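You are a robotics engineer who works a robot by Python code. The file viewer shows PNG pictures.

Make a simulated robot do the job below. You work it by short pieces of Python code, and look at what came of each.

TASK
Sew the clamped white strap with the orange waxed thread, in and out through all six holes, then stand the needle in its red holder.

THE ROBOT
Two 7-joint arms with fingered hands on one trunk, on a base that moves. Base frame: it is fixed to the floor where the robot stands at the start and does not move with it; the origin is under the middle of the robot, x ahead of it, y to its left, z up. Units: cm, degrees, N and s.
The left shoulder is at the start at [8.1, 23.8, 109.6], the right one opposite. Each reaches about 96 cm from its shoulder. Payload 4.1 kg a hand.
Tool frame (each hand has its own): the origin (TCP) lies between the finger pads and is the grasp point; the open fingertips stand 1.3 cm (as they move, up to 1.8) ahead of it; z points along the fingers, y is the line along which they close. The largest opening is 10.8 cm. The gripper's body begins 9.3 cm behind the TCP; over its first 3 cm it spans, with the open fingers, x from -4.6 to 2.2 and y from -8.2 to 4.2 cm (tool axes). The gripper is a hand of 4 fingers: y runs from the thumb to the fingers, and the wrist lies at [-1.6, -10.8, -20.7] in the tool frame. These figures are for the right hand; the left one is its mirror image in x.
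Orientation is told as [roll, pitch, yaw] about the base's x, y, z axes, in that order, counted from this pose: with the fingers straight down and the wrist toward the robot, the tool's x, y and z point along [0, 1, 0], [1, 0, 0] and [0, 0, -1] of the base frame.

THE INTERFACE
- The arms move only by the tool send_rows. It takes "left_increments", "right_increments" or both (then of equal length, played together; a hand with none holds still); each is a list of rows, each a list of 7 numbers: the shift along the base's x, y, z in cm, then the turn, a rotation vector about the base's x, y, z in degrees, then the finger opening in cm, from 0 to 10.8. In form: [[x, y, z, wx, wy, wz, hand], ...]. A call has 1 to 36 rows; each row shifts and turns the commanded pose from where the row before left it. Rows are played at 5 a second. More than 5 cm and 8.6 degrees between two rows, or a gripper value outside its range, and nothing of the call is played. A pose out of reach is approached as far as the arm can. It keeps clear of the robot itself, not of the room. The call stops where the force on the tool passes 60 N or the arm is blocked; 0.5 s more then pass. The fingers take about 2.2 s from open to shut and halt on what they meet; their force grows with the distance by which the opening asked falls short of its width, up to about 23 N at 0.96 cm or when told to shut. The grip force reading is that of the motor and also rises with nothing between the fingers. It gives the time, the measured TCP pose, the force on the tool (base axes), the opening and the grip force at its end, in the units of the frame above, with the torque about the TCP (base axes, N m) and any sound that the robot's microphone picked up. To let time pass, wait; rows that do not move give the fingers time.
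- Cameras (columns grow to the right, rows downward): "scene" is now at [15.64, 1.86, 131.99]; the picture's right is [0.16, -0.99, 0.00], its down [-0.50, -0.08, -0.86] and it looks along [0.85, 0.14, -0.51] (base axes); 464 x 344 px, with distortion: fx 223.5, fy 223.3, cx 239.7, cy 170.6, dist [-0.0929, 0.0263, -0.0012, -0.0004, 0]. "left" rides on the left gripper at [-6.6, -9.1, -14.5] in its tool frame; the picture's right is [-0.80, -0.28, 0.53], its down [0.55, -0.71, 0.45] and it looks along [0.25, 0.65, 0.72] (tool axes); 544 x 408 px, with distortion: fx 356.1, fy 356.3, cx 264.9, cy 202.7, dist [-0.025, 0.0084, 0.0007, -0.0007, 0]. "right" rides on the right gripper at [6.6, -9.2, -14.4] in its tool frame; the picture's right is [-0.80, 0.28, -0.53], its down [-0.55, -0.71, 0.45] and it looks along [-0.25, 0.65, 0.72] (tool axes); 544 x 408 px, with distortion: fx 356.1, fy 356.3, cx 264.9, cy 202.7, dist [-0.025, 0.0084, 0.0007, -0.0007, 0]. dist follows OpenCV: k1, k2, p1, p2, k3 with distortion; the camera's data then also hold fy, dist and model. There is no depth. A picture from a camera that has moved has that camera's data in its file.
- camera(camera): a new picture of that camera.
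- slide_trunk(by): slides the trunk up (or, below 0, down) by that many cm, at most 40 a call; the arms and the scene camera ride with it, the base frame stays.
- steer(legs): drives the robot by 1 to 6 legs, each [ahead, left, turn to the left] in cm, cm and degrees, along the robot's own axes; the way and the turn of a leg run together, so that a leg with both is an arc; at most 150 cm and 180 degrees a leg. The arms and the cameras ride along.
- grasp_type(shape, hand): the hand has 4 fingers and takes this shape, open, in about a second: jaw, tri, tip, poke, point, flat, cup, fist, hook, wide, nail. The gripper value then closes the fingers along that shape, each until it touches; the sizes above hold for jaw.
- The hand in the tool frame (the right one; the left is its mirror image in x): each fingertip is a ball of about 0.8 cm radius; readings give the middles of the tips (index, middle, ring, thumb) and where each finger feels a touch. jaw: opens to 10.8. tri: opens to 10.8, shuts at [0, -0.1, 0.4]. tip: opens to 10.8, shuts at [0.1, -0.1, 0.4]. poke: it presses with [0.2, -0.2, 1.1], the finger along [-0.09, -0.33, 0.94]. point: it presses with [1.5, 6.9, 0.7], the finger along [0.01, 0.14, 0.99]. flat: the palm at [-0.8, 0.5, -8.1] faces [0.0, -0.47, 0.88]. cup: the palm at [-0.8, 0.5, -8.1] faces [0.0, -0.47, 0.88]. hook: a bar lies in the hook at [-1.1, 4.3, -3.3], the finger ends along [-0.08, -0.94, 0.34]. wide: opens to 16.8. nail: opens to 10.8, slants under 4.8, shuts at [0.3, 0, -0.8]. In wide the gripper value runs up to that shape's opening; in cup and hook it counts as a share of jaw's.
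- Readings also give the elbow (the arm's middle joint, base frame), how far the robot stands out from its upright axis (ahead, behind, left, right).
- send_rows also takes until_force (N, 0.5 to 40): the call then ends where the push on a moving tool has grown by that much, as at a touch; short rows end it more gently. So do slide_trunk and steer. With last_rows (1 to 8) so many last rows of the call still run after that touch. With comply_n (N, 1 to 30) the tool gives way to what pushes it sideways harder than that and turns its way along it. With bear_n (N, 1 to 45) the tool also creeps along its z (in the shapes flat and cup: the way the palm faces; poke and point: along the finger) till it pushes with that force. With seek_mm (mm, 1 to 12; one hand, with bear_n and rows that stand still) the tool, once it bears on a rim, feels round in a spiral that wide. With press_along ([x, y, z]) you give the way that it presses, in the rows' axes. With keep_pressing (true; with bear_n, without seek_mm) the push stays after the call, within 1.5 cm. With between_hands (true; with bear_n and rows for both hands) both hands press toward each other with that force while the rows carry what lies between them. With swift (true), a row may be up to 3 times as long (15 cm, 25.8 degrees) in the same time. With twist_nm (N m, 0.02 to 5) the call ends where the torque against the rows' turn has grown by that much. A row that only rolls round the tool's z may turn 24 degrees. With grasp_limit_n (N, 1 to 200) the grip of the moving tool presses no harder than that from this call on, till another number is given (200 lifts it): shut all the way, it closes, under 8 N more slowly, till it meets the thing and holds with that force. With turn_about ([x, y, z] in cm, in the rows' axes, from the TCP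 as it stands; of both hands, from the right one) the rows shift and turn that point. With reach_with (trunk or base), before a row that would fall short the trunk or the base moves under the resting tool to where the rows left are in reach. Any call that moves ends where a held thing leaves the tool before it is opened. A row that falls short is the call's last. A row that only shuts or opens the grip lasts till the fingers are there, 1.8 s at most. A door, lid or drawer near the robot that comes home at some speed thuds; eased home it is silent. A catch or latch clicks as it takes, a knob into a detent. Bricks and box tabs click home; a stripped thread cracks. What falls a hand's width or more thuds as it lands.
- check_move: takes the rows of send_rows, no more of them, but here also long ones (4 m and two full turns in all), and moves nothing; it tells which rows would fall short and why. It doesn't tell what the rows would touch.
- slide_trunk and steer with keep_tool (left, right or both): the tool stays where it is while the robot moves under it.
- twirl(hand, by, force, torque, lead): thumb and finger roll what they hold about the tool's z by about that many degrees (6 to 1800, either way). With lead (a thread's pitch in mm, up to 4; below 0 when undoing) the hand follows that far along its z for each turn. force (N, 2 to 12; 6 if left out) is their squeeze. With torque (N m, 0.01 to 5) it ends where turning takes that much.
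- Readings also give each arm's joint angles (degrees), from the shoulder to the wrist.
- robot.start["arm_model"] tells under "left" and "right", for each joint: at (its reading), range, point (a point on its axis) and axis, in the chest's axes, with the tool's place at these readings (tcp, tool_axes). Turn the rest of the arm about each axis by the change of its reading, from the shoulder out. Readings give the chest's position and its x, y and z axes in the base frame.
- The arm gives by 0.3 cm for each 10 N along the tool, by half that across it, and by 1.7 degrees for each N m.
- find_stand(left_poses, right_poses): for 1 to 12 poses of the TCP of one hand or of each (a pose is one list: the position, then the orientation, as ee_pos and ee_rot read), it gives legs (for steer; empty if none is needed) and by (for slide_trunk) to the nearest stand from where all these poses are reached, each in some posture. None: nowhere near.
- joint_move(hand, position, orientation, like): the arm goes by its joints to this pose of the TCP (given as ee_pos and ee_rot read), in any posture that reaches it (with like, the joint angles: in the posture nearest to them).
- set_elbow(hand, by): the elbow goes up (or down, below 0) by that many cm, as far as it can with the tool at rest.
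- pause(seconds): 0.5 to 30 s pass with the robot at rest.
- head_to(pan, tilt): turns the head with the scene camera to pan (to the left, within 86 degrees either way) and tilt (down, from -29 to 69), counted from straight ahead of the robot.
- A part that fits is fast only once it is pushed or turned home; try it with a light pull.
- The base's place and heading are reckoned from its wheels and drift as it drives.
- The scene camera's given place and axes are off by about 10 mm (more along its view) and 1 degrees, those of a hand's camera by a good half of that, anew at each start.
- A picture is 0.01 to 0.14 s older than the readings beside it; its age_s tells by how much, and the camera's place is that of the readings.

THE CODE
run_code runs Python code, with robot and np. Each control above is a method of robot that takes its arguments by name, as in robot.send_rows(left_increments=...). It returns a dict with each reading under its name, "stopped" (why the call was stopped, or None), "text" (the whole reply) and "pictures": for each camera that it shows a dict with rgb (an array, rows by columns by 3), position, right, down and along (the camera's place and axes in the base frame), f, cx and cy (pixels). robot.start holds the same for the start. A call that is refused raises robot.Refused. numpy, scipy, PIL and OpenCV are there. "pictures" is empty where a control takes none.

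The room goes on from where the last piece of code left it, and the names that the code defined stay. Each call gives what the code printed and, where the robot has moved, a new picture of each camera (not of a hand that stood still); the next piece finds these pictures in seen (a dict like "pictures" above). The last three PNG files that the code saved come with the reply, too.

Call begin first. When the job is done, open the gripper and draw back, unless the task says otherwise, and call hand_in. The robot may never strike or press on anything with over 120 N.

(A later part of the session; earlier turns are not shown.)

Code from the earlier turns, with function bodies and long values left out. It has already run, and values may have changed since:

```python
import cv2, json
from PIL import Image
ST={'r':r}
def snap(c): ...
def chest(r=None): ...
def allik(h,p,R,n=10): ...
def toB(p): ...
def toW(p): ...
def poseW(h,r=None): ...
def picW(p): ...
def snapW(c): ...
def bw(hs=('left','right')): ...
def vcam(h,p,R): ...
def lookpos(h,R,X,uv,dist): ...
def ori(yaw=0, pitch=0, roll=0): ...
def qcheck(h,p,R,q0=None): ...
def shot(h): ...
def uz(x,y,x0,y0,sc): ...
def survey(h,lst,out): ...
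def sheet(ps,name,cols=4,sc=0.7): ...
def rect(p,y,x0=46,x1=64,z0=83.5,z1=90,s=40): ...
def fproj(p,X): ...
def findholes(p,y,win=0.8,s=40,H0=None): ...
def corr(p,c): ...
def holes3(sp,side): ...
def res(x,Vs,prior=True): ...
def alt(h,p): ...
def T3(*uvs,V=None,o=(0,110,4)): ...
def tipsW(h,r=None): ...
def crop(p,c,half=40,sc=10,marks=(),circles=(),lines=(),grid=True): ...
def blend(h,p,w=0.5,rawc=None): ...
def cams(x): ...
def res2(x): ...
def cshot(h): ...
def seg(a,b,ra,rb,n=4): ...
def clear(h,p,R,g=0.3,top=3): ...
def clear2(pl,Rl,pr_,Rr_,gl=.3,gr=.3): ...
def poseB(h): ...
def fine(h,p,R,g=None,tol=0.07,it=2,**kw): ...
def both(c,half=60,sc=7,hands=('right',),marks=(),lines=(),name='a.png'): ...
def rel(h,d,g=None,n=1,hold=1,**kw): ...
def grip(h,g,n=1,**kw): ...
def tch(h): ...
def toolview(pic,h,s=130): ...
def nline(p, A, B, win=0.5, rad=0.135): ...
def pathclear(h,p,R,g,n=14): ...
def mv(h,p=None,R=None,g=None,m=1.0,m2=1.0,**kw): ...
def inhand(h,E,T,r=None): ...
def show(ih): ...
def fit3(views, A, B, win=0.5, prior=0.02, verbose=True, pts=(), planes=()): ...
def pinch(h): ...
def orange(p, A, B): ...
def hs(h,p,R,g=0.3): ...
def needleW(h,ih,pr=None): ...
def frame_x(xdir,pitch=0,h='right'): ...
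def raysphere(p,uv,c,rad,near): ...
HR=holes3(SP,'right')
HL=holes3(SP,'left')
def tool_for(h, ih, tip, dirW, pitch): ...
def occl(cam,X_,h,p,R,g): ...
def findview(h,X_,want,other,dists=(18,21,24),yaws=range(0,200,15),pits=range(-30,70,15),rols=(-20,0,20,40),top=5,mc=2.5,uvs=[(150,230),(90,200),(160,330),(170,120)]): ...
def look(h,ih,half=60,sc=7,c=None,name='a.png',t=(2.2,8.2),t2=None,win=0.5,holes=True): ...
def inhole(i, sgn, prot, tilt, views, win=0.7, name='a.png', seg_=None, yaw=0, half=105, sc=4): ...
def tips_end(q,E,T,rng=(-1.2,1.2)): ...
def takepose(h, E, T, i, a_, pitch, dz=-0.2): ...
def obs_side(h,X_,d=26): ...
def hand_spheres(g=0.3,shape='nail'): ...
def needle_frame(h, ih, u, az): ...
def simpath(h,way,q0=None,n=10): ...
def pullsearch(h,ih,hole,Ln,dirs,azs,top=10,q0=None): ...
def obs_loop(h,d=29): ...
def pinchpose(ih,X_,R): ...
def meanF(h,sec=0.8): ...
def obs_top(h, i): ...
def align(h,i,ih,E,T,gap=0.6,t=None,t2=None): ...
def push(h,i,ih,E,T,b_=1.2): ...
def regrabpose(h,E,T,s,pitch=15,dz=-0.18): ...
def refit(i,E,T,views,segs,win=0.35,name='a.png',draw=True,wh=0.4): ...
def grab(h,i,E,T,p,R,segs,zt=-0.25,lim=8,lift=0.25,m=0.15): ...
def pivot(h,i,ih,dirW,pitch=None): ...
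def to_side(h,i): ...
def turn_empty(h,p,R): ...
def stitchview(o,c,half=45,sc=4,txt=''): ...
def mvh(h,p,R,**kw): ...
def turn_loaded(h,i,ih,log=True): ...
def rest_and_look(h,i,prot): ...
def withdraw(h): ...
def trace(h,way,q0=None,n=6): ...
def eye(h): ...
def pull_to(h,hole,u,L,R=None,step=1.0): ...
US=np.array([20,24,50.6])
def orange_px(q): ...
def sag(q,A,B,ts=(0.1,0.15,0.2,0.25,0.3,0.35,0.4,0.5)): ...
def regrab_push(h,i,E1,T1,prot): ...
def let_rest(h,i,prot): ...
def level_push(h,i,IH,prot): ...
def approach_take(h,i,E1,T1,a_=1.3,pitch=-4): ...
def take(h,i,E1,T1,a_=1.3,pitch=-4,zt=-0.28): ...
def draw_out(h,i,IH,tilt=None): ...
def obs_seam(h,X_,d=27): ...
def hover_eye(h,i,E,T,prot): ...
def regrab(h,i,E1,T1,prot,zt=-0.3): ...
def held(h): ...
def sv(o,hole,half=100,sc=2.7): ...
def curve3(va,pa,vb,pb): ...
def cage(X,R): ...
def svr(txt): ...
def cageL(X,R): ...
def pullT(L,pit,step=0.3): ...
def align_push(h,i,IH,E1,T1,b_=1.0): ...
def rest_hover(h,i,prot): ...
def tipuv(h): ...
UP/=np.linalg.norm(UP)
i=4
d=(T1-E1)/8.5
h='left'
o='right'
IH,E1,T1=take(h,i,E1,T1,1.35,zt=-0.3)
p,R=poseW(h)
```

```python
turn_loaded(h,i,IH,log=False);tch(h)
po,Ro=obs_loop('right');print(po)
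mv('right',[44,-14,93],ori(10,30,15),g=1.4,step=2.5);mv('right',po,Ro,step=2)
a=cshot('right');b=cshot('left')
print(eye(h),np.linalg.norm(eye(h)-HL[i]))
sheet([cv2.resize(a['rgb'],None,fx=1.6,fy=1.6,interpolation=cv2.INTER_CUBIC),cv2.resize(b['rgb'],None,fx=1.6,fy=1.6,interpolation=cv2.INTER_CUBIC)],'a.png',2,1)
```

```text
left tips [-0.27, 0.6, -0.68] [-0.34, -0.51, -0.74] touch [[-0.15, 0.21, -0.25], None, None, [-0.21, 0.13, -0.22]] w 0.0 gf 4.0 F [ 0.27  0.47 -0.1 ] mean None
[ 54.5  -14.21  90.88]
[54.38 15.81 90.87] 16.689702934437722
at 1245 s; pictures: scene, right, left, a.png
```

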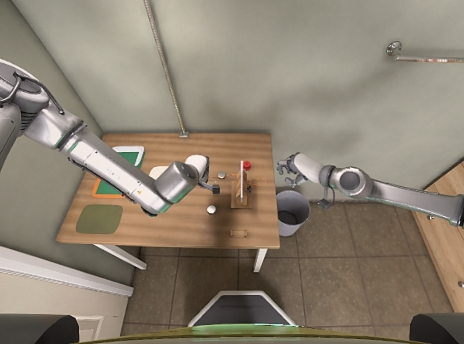

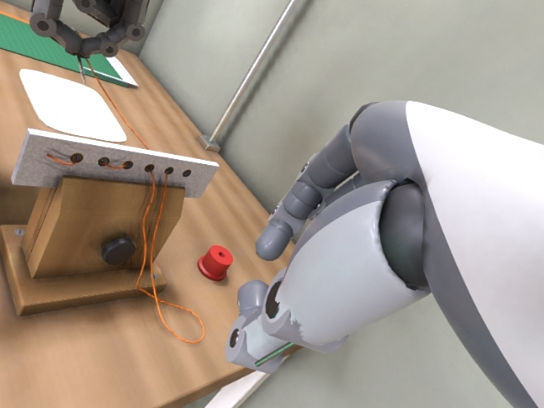

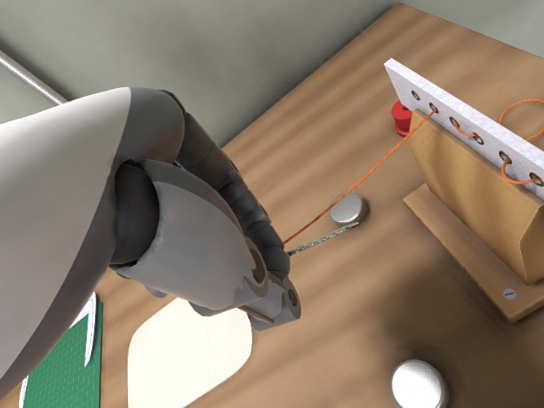

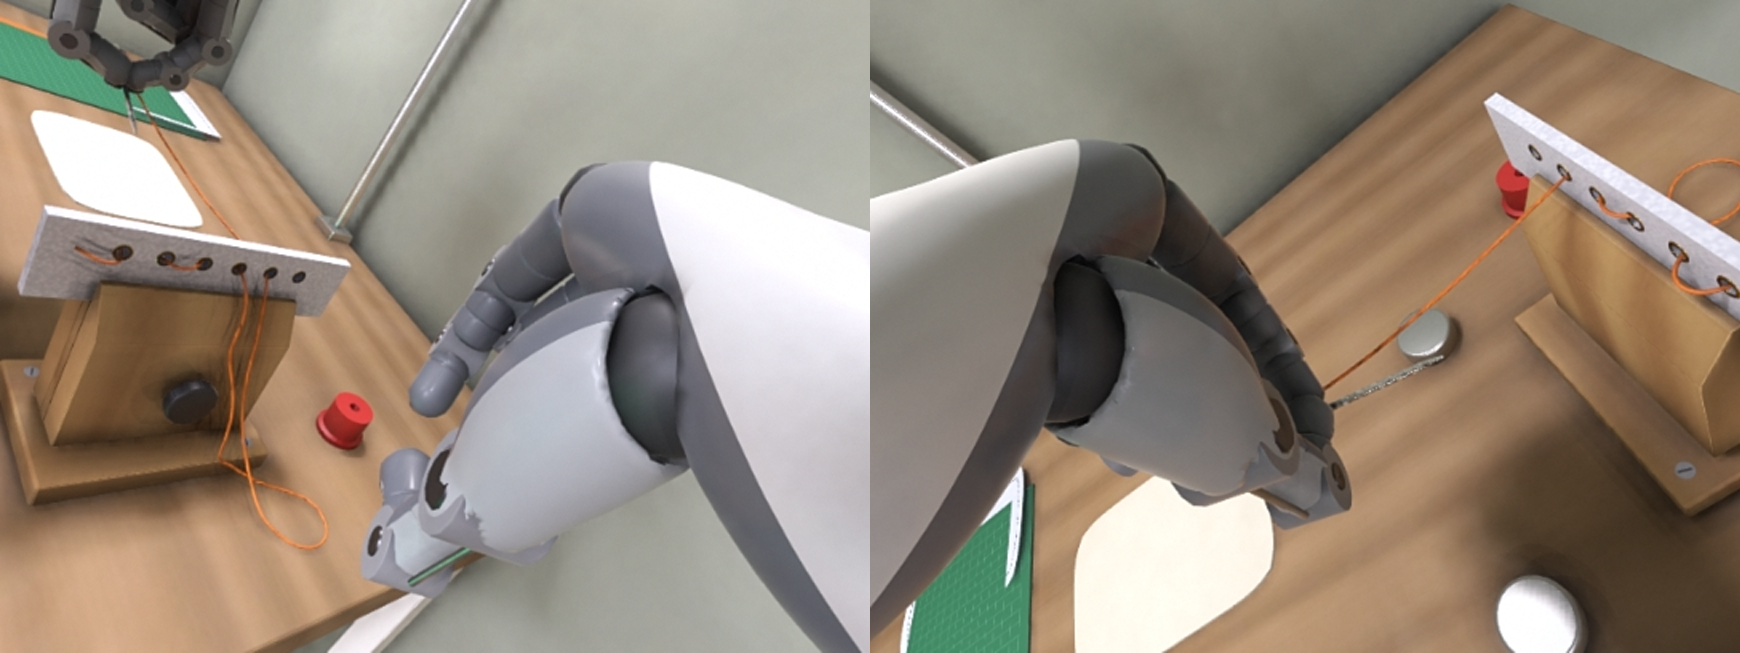

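```python
UL=np.array([0.33,0.5,0.8]);face=HL[i]
def ptgt(hole,u,L,R):
    u=np.array(u,float)/np.linalg.norm(u);e=IH['c']-(8.5-IH['s'])*IH['d'];return hole+u*L-R@e
trace(h,[(ptgt(face,[0.1,0.8,0.6],21,ori(-5,14,0)),ori(-5,14,0))]+[(ptgt(face,UL,L,ori(-5,pt_,0)),ori(-5,pt_,0)) for L,pt_ in [(26,22),(34,26),(42,32),(52,38)]])
ims=[];cc=np.array([57,-3,81.])
pull_to(h,face,[0.1,0.8,0.6],21,ori(-5,14,0),step=1.2);sv(o,face,110,2.4);ims.append(tipuv(h))
pull_to(h,face,UL,26,ori(-5,22,0),step=1.2);sv(o,face,110,2.4)
pull_to(h,face,UL,29,ori(-5,23,0),step=1.0);sv(o,face,110,2.4);ims.append(tipuv(h));tch(h)
sheet(ims,'a.png',3,1)
```

```text
[60. 13. 99.] q [ 61.  53. -97. 120.   2. -69. 107.] margin 24 err 0.0 q6 [-66, -67, -68, -69, -69, -69] el [ 37.  47. 127.] [(15.79, 'strap')]
[ 67.   9. 107.] q [ 60.  48. -83. 116.   4. -72.  96.] margin 25 err 0.0 q6 [-70, -71, -71, -72, -72, -72] el [ 39.  44. 126.] [(18.73, 'back')]
[ 69.  13. 114.] q [ 59.  53. -74. 118.   6. -69.  90.] margin 26 err 0.0 q6 [-72, -72, -71, -71, -70, -69] el [ 37.  47. 128.] [(16.01, 'pole')]
[ 72.  17. 120.] q [ 58.  59. -67. 117.   6. -64.  86.] margin 26 err 0.0 q6 [-69, -68, -67, -66, -65, -64] el [ 36.  50. 130.] [(12.02, 'pole')]
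[ 76.  22. 128.] q [ 60.  64. -61. 114.   9. -57.  82.] margin 27 err 0.0 q6 [-63, -62, -61, -59, -58, -57] el [ 34.  52. 133.] [(7.22, 'lamp')]
left tips [-0.27, 0.6, -0.68] [-0.34, -0.51, -0.74] touch [[-0.23, 0.23, -0.36], None, None, [-0.27, -0.01, -0.25]] w 0.0 gf 3.2 F [-0.12  0.52 -0.2 ] mean None
Traceback (most recent call last):
  File "code203", line 9, in <module>
    sheet(ims,'a.png',3,1)
    ~~~~~^^^^^^^^^^^^^^^^^
  File "code15", line 18, in sheet
    Image.fromarray(np.vstack([np.hstack(ims[i:i+cols]) for i in range(0,len(ims),cols)])).save(name)
                               ~~~~~~~~~^^^^^^^^^^^^^^^
ValueError: all the input array dimensions except for the concatenation axis must match exactly, but along dimension 0, the array at index 0 has size 528 and the array at index 1 has size 270
at 1252 s; pictures: scene, left
```

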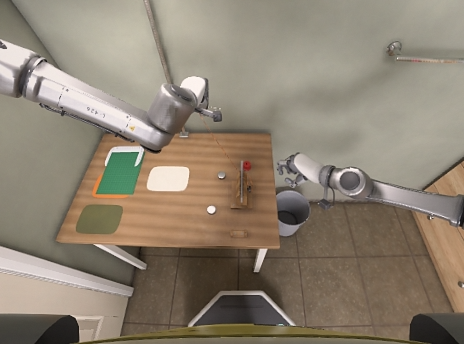

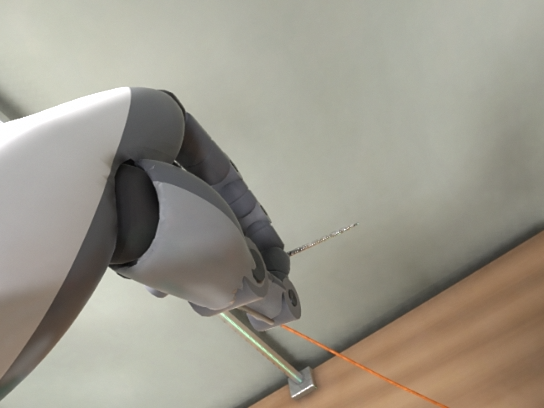

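```python
def sheet2(ims,name,cols):
    H=max(m.shape[0] for m in ims);Wd=max(m.shape[1] for m in ims);out=[]
    for m in ims:
        z=np.zeros((H,Wd,3),np.uint8);z[:m.shape[0],:m.shape[1]]=m;out.append(z)
    while len(out)%cols: out.append(np.zeros((H,Wd,3),np.uint8))
    Image.fromarray(np.vstack([np.hstack(out[k:k+cols]) for k in range(0,len(out),cols)])).save(name)
sheet2([ims[0],ims[2],ims[3]],'a.png',3)
```

```text
at 1252 s; pictures: a.png
```

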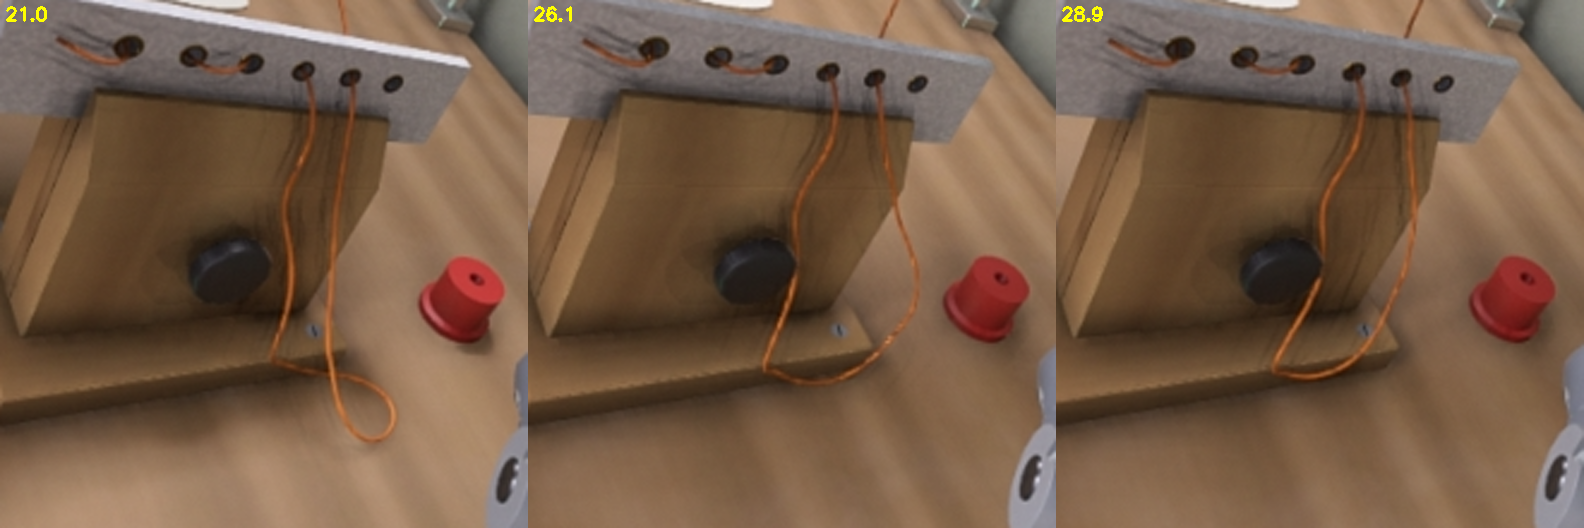

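```python
ims=[]
for L,pt_ in [(31,24),(33,25),(35,26)]:
    pull_to(h,face,UL,L,ori(-5,pt_,0),step=0.8);sv(o,face,90,2.9);print(ST['r'].get('left_force'),tch(h))
sheet2(ims,'a.png',3)
```

```text
left tips [-0.27, 0.6, -0.68] [-0.34, -0.51, -0.74] touch [[-0.14, 0.24, -0.27], None, None, [-0.18, 0.16, -0.22]] w 0.0 gf 3.6 F [-0.62 -0.11  0.6 ] mean None
None None
left tips [-0.27, 0.6, -0.68] [-0.34, -0.51, -0.74] touch [[-0.26, 0.19, -0.28], None, None, [-0.15, 0.08, -0.2]] w 0.0 gf 3.5 F [-1.2   0.08  0.2 ] mean None
None None
left tips [-0.27, 0.6, -0.68] [-0.34, -0.51, -0.74] touch [[-0.23, 0.23, -0.31], None, None, [-0.19, 0.02, -0.15]] w 0.0 gf 2.9 F [0.45 0.34 0.6 ] mean None
None None
at 1256 s; pictures: scene, left, a.png
```

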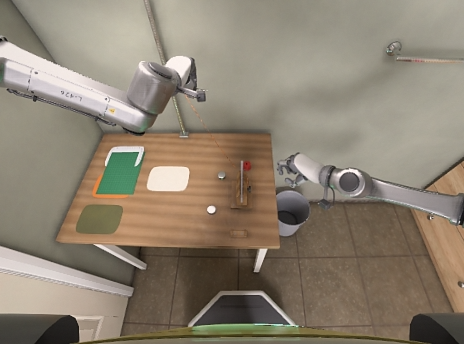

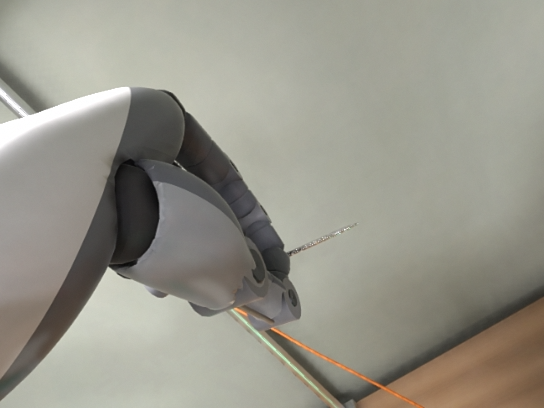

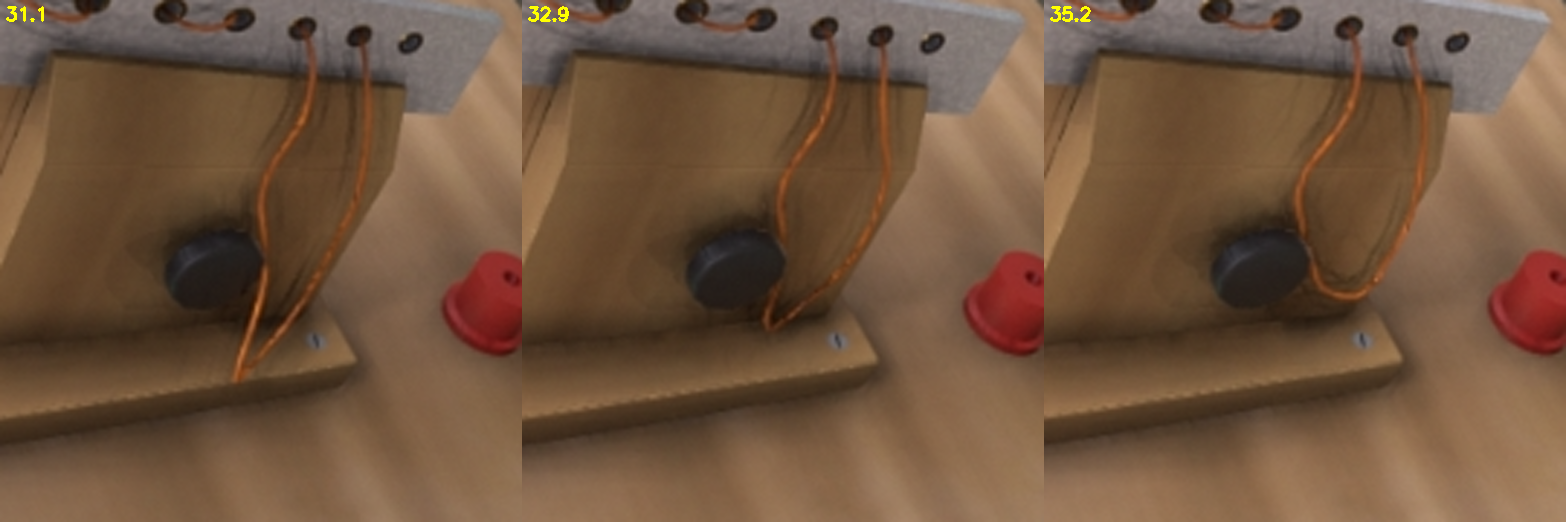

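```python
ims=[];cc=np.array([56.5,-2,84.])
for L,pt_ in [(38,28),(42,31),(45,33)]:
    pull_to(h,face,UL,L,ori(-5,pt_,0),step=0.9);sv(o,face,90,2.9)
tch(h);sheet2(ims,'a.png',3)
trace('right',[(obs_seam('right',HR[3])[0],obs_seam('right',HR[3])[1])])
```

```text
left tips [-0.27, 0.6, -0.68] [-0.34, -0.51, -0.74] touch [[-0.2, 0.2, -0.32], None, None, [-0.19, 0.07, -0.23]] w 0.0 gf 3.3 F [-0.59  0.09  0.2 ] mean None
[ 61. -10.  94.] q [  97.   31. -147.   81.   16.   21.  143.] margin 0 err 2.16 q6 [-12, -12, -9, -3, 7, 21] el [ 47. -30. 143.] [(8.72, 'strap')]
at 1262 s; pictures: scene, left, a.png
```

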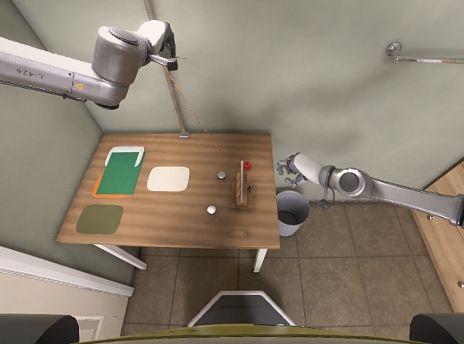

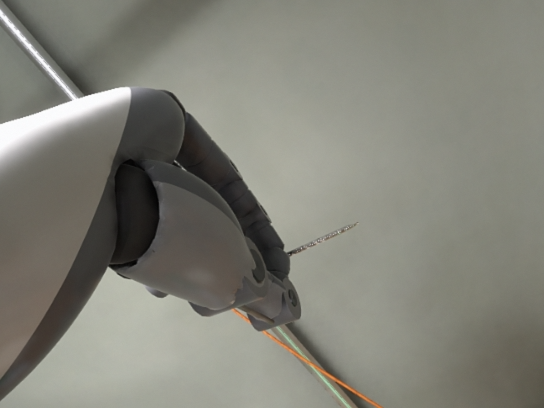

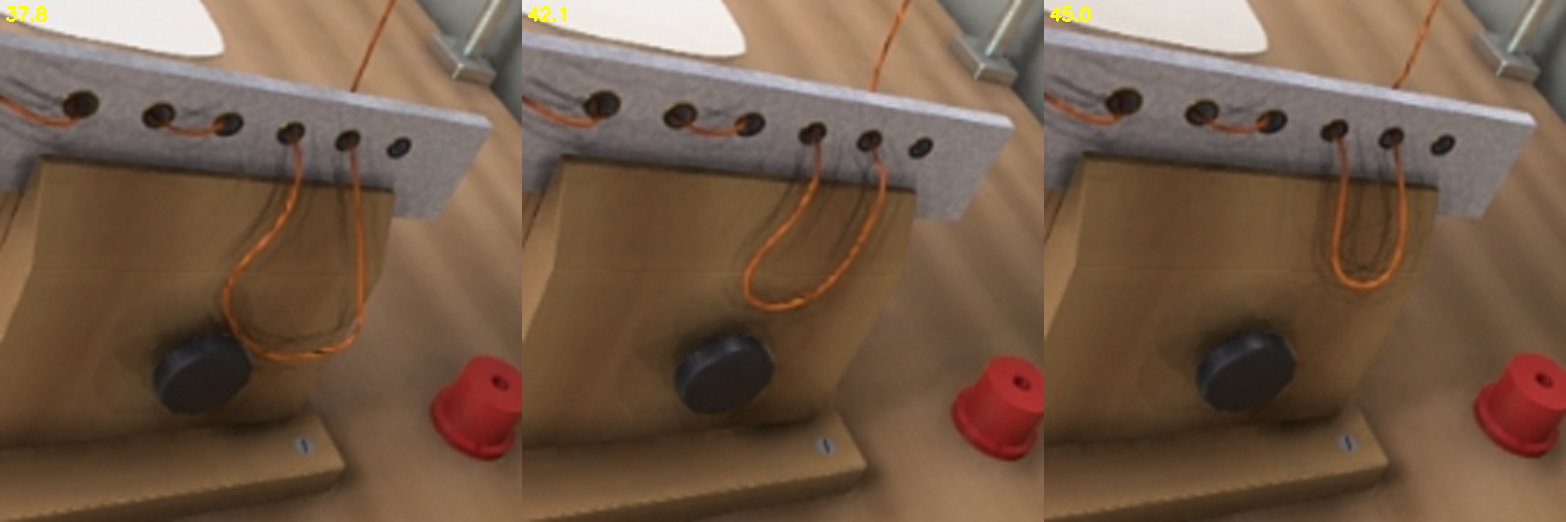

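```python
ims=[];cc=np.array([54.5,-0.7,86.8])
for L,pt_ in [(47.5,35),(49,36),(49.7,36)]:
    pull_to(h,face,UL,L,ori(-5,pt_,0),step=0.6);sv(o,face,70,3.7)
tch(h);sheet2(ims,'a.png',3)
```

```text
left tips [-0.27, 0.6, -0.68] [-0.34, -0.51, -0.74] touch [[-0.19, 0.14, -0.31], None, None, [-0.16, 0.03, -0.23]] w 0.0 gf 3.9 F [0.48 0.54 0.5 ] mean None
at 1267 s; pictures: scene, left, a.png
```

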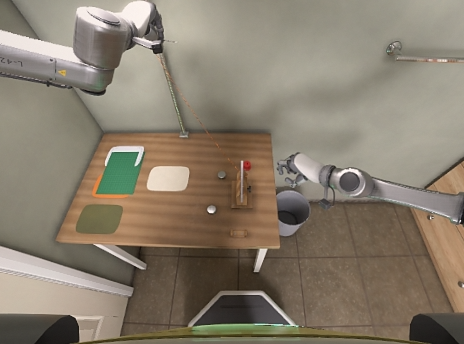

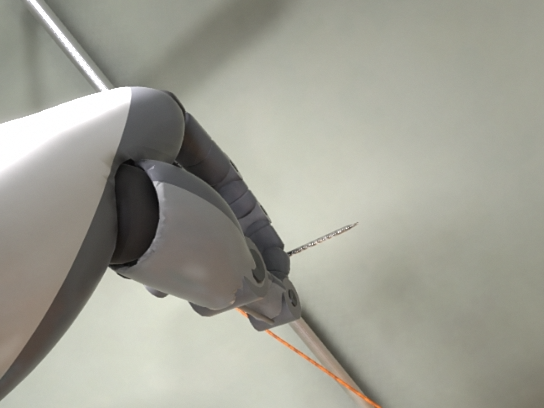

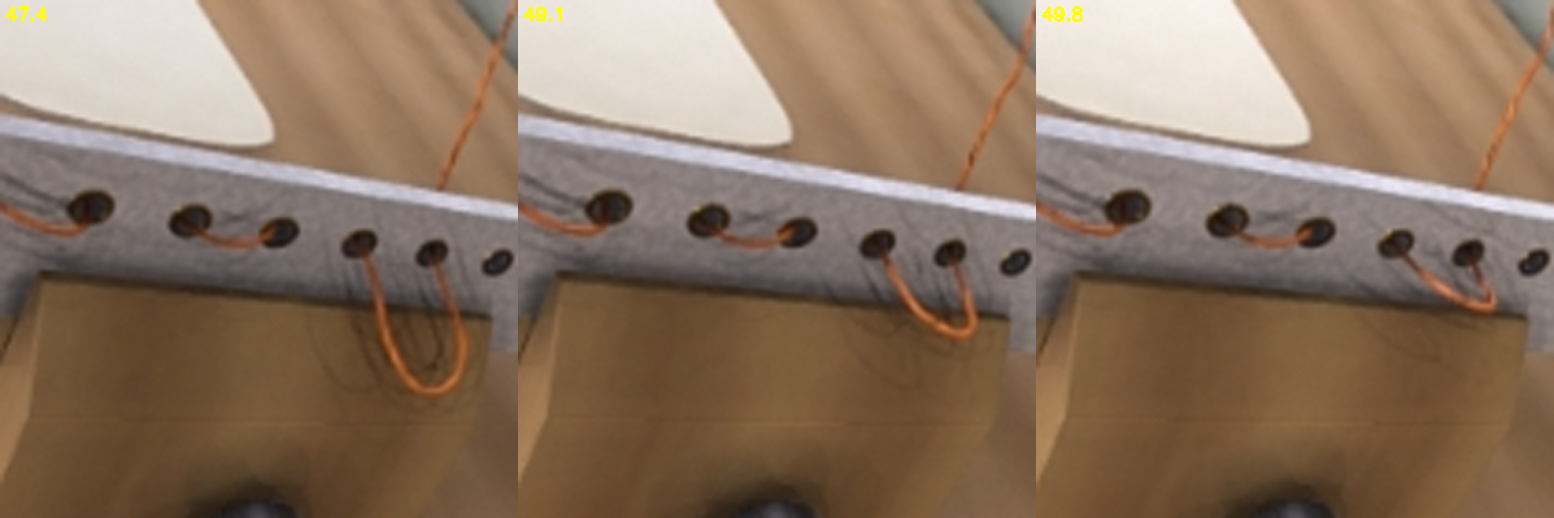

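```python
ims=[];u=UL/np.linalg.norm(UL)
for k in range(2):
    r=rel(h,u*0.5,n=2,hold=2);sv(o,face,70,3.7);tch(h)
sheet2(ims,'a.png',2)
```

```text
left tips [-0.27, 0.6, -0.68] [-0.34, -0.51, -0.74] touch [[-0.26, 0.21, -0.28], None, None, [-0.18, 0.05, -0.17]] w 0.0 gf 3.3 F [0.86 0.38 0.2 ] mean [-0.06 -0.38  0.35]
left tips [-0.27, 0.6, -0.68] [-0.34, -0.51, -0.74] touch [[-0.22, 0.22, -0.31], None, None, [-0.2, 0.08, -0.2]] w 0.0 gf 3.4 F [-0.31 -0.06  0.2 ] mean [ 0.27 -0.16 -0.27]
at 1270 s; pictures: scene, left, a.png
```

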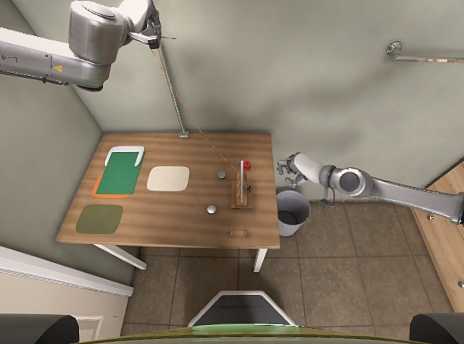

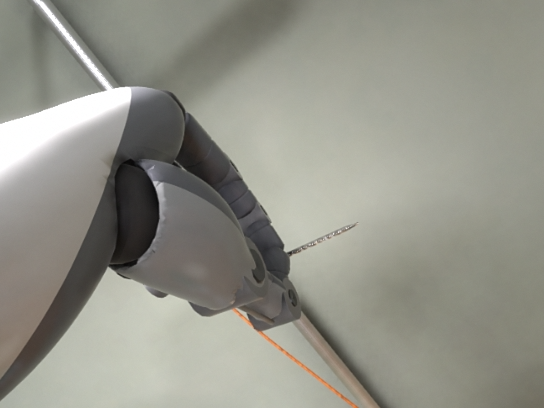

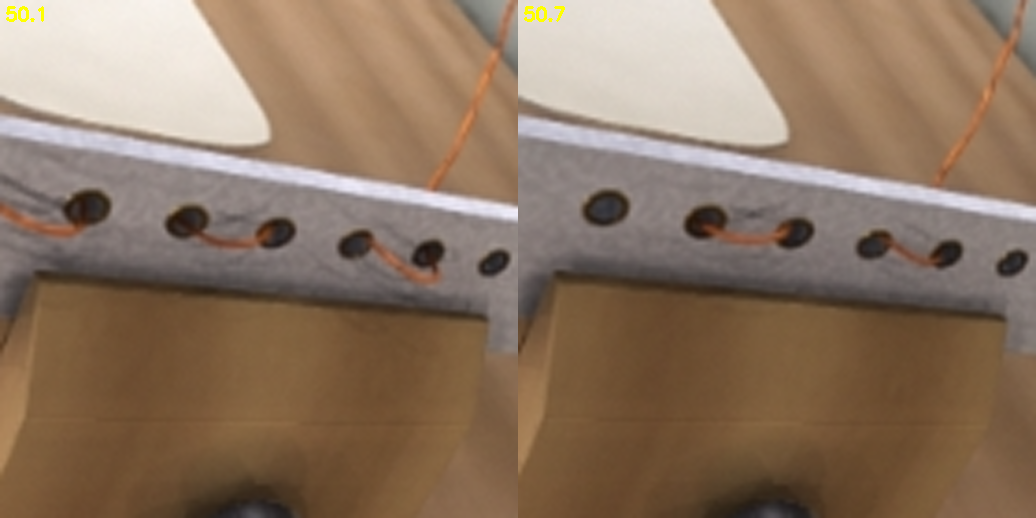

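```python
a=cshot('right');s=cshot('scene')
sheet2([crop(a,fproj(a,[53,-0.7,86.8])[0],100,8),crop(s,fproj(s,[53,-0.7,86.8])[0],30,14)],'a.png',2)
```

```text
Traceback (most recent call last):
  File "code24", line 25, in cshot
    p=corr(blend(h,shot(h),0.6),CC[h]);p['h']=h;p['r']={k:v for k,v in ST['r'].items() if k!='pictures'};return p
                   ~~~~^^^
  File "code13", line 4, in shot
    p=snapW(h); p['tcp']=poseW(h); p['q']=ST['r'][h+'_joint angles']; return p
                         ~~~~~^^^
  File "code11", line 6, in poseW
    p,R=pose(h,r); return toW(p),WR.T@R
        ~~~~^^^^^
  File "code5", line 11, in pose
    r=r or ST['r']; return np.array(r[h+'_ee_pos'],float),rpy2R(r[h+'_ee_rot'])
                                    ~^^^^^^^^^^^^^
KeyError: 'scene_ee_pos'
at 1270 s; pictures: none, as the robot has not moved
```

```python
a=cshot('right')
sheet2([crop(a,fproj(a,[53,-0.7,86.8])[0],100,7)],'a.png',1)
```

```text
at 1270 s; pictures: a.png
```

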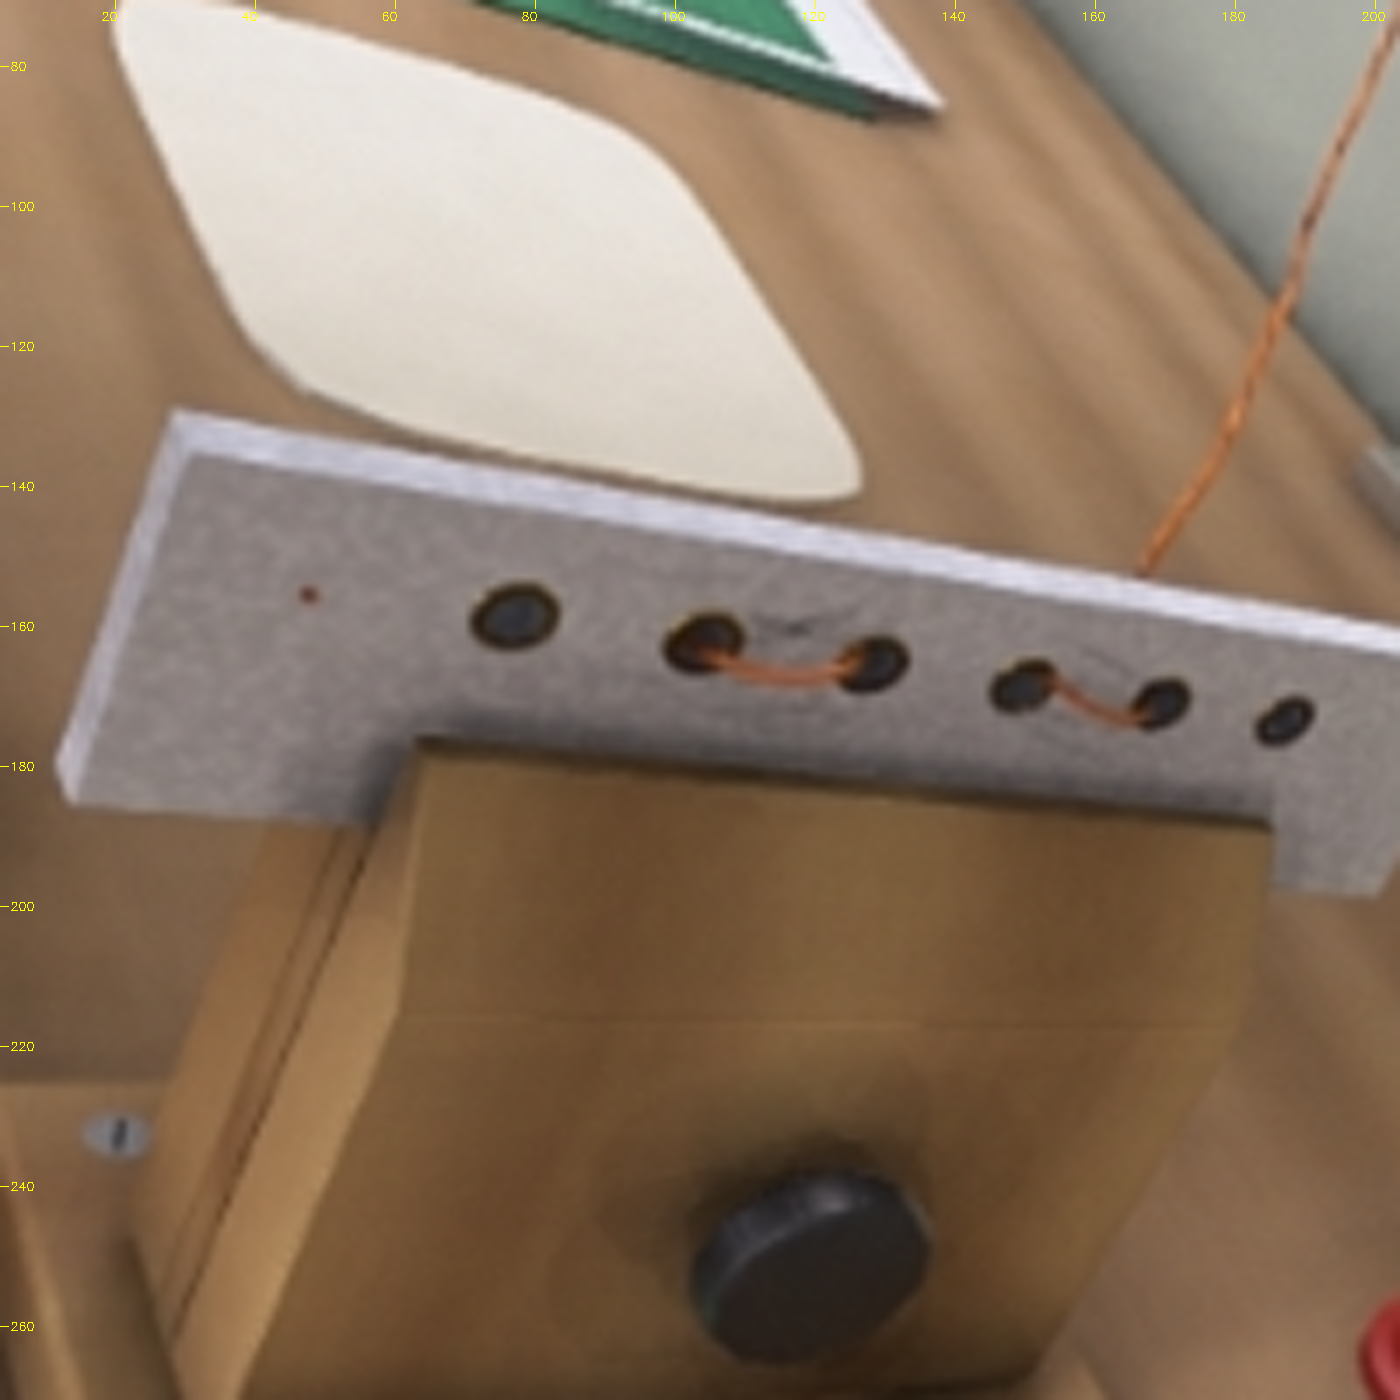

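```python
pull_to(h,face,UL,42,ori(-5,31,0),step=1.2)
pull_to(h,face,UL,27,ori(-5,22,0),step=1.5)
mvh(h,[54,13,92],ori(-5,5,0));tch(h)
b=cshot('left');a=cshot('right')
sheet2([crop(b,fproj(b,[54,-0.1,86.8])[0],95,4.4),crop(a,fproj(a,[54,-0.7,86.8])[0],95,4.4)],'a.png',2)
import os;print(sorted(os.listdir('.'))[:80])
```

```text
left tips [-0.27, 0.6, -0.68] [-0.34, -0.51, -0.74] touch [[-0.16, 0.3, -0.26], None, None, [-0.24, 0.0, -0.22]] w 0.0 gf 3.0 F [0.13 0.18 0.3 ] mean None
['.link', '.mark', '.new', '.shown', 'a.png', 'b.png', 'c.png', 'now.json', 'pics', 'printed.txt']
at 1279 s; pictures: scene, left, a.png
```

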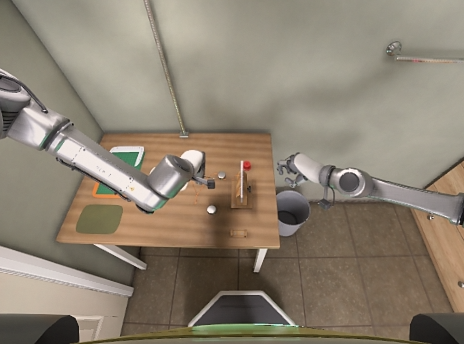

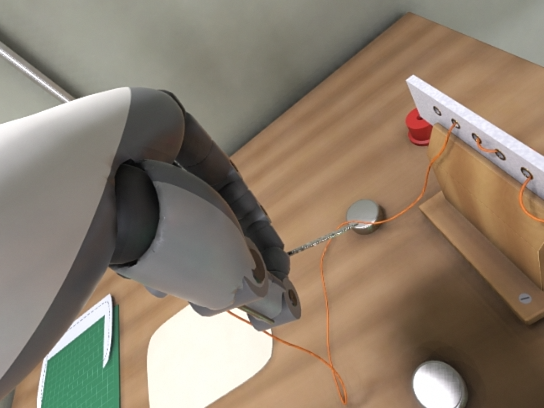

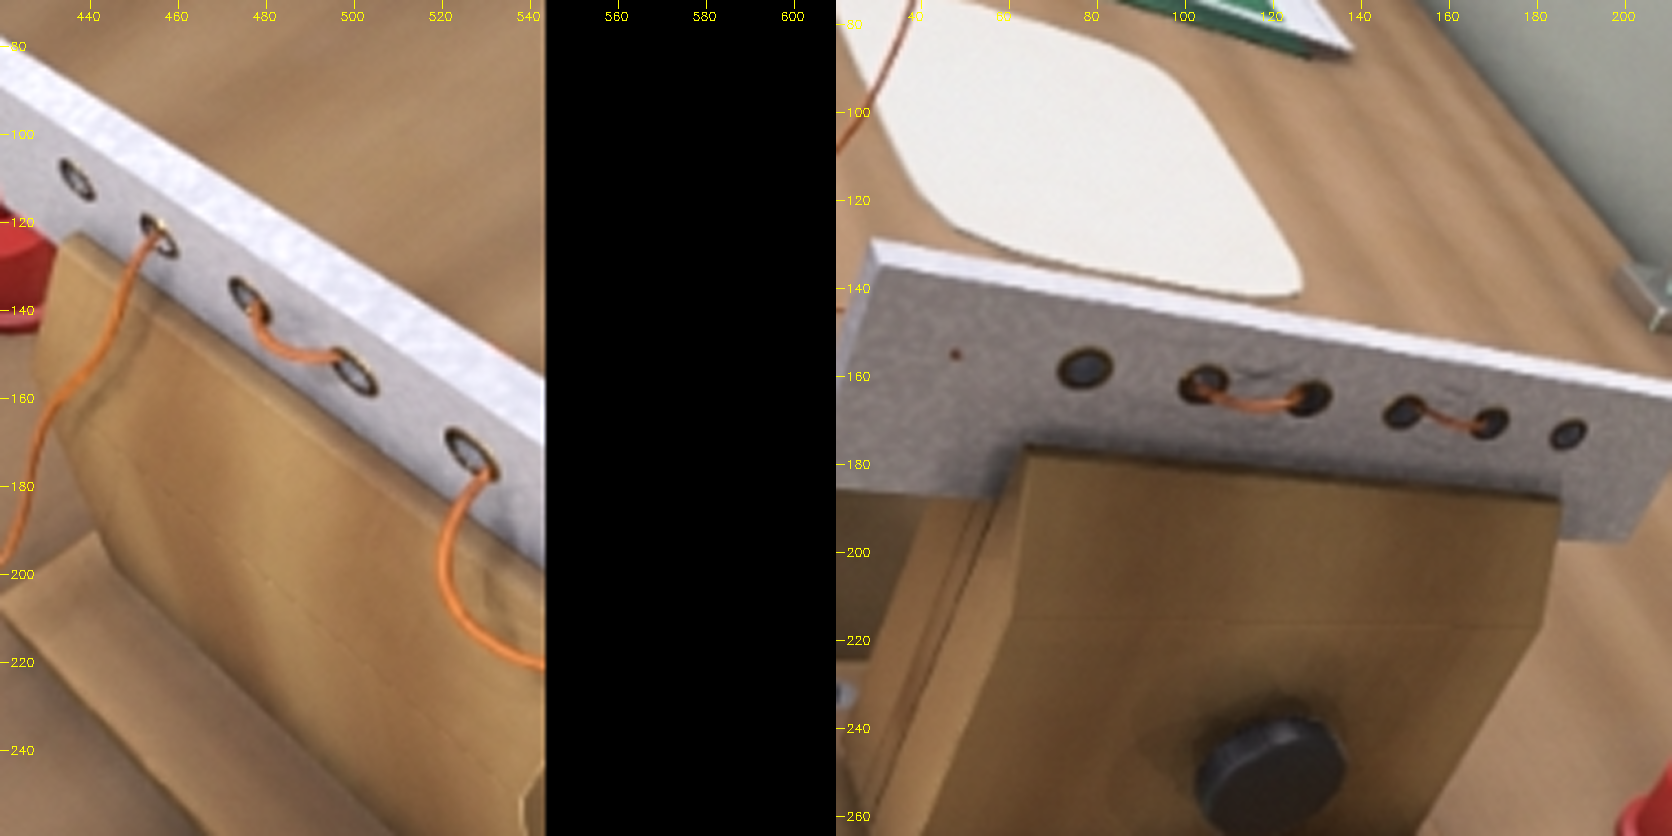

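```python
mvh(h,[48,11,91],ori(-5,8,0));tch(h)
b=cshot('left')
sheet2([crop(b,fproj(b,[52,-0.1,86.8])[0],75,8)],'a.png',1)
```

```text
left tips [-0.27, 0.6, -0.68] [-0.34, -0.51, -0.74] touch [[-0.25, 0.2, -0.34], None, None, [-0.17, 0.12, -0.15]] w 0.0 gf 3.3 F [-0.42 -0.14  0.5 ] mean None
at 1281 s; pictures: scene, left, a.png
```

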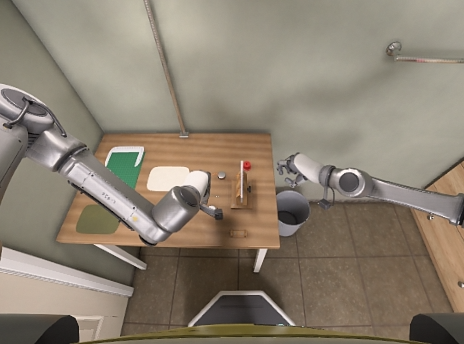

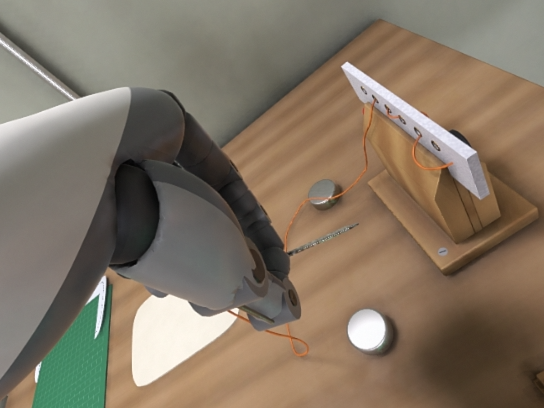

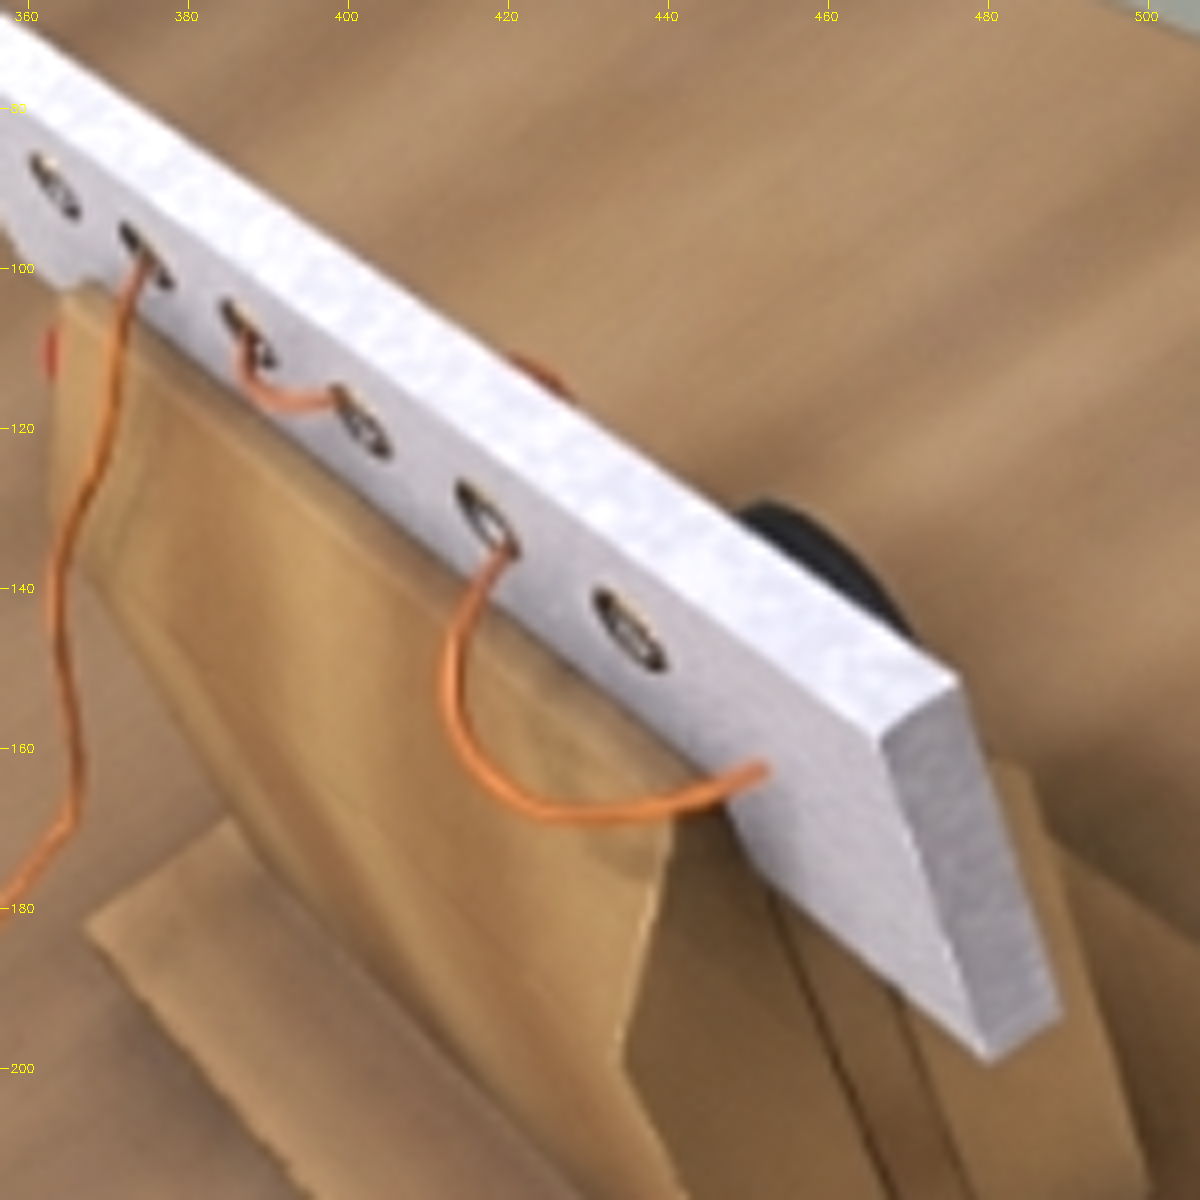

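```python
bL1=cshot('left')
po,Ro=obs_top('right',1);print(po)
trace('right',[(np.array([44,-14,93.]),ori(10,30,15)),(np.array([50,-10,96.]),ori(15,0,20)),(po,Ro)])
```

```text
[56.28 -4.29 92.36]
[ 44. -14.  93.] q [ 14.  54. -78. 121. -51. -57. 116.] margin 23 err 0.0 q6 [-19, -28, -36, -44, -51, -57] el [ 16. -53. 112.] [(8.38, 'chest')]
[ 50. -10.  96.] q [ 41.  57. -79. 126.  14. -49.  90.] margin 17 err 0.0 q6 [-55, -54, -53, -52, -51, -49] el [ 29. -52. 121.] [(11.35, 'strap')]
[56. -4. 92.] q [ 64.  40. -86.  98.  76. -50.  57.] margin 21 err 0.0 q6 [-49, -48, -47, -47, -48, -50] el [ 42. -40. 126.] [(3.55, 'strap')]
at 1281 s; pictures: none, as the robot has not moved
```

```python
mv('right',[44,-14,93],ori(10,30,15),step=2.5);mv('right',[50,-10,96],ori(15,0,20),step=2.5);mv('right',po,Ro,step=2)
aR=cshot('right');bL=cshot('left')
c_=np.array([51.3,0.5,87.2])
sheet2([crop(aR,fproj(aR,c_)[0],50,8),crop(bL,fproj(bL,c_)[0],50,8)],'a.png',2)
print(HL,HR)
```

```text
[[51.12  0.09 87.4 ]
 [52.91  0.06 87.4 ]
 [54.71  0.03 87.4 ]
 [56.5  -0.   87.4 ]
 [58.3  -0.03 87.4 ]
 [60.09 -0.07 87.4 ]] [[51.12 -0.59 87.4 ]
 [52.91 -0.62 87.4 ]
 [54.71 -0.65 87.4 ]
 [56.5  -0.68 87.4 ]
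 [58.3  -0.71 87.4 ]
 [60.09 -0.74 87.4 ]]
at 1287 s; pictures: scene, right, a.png
```

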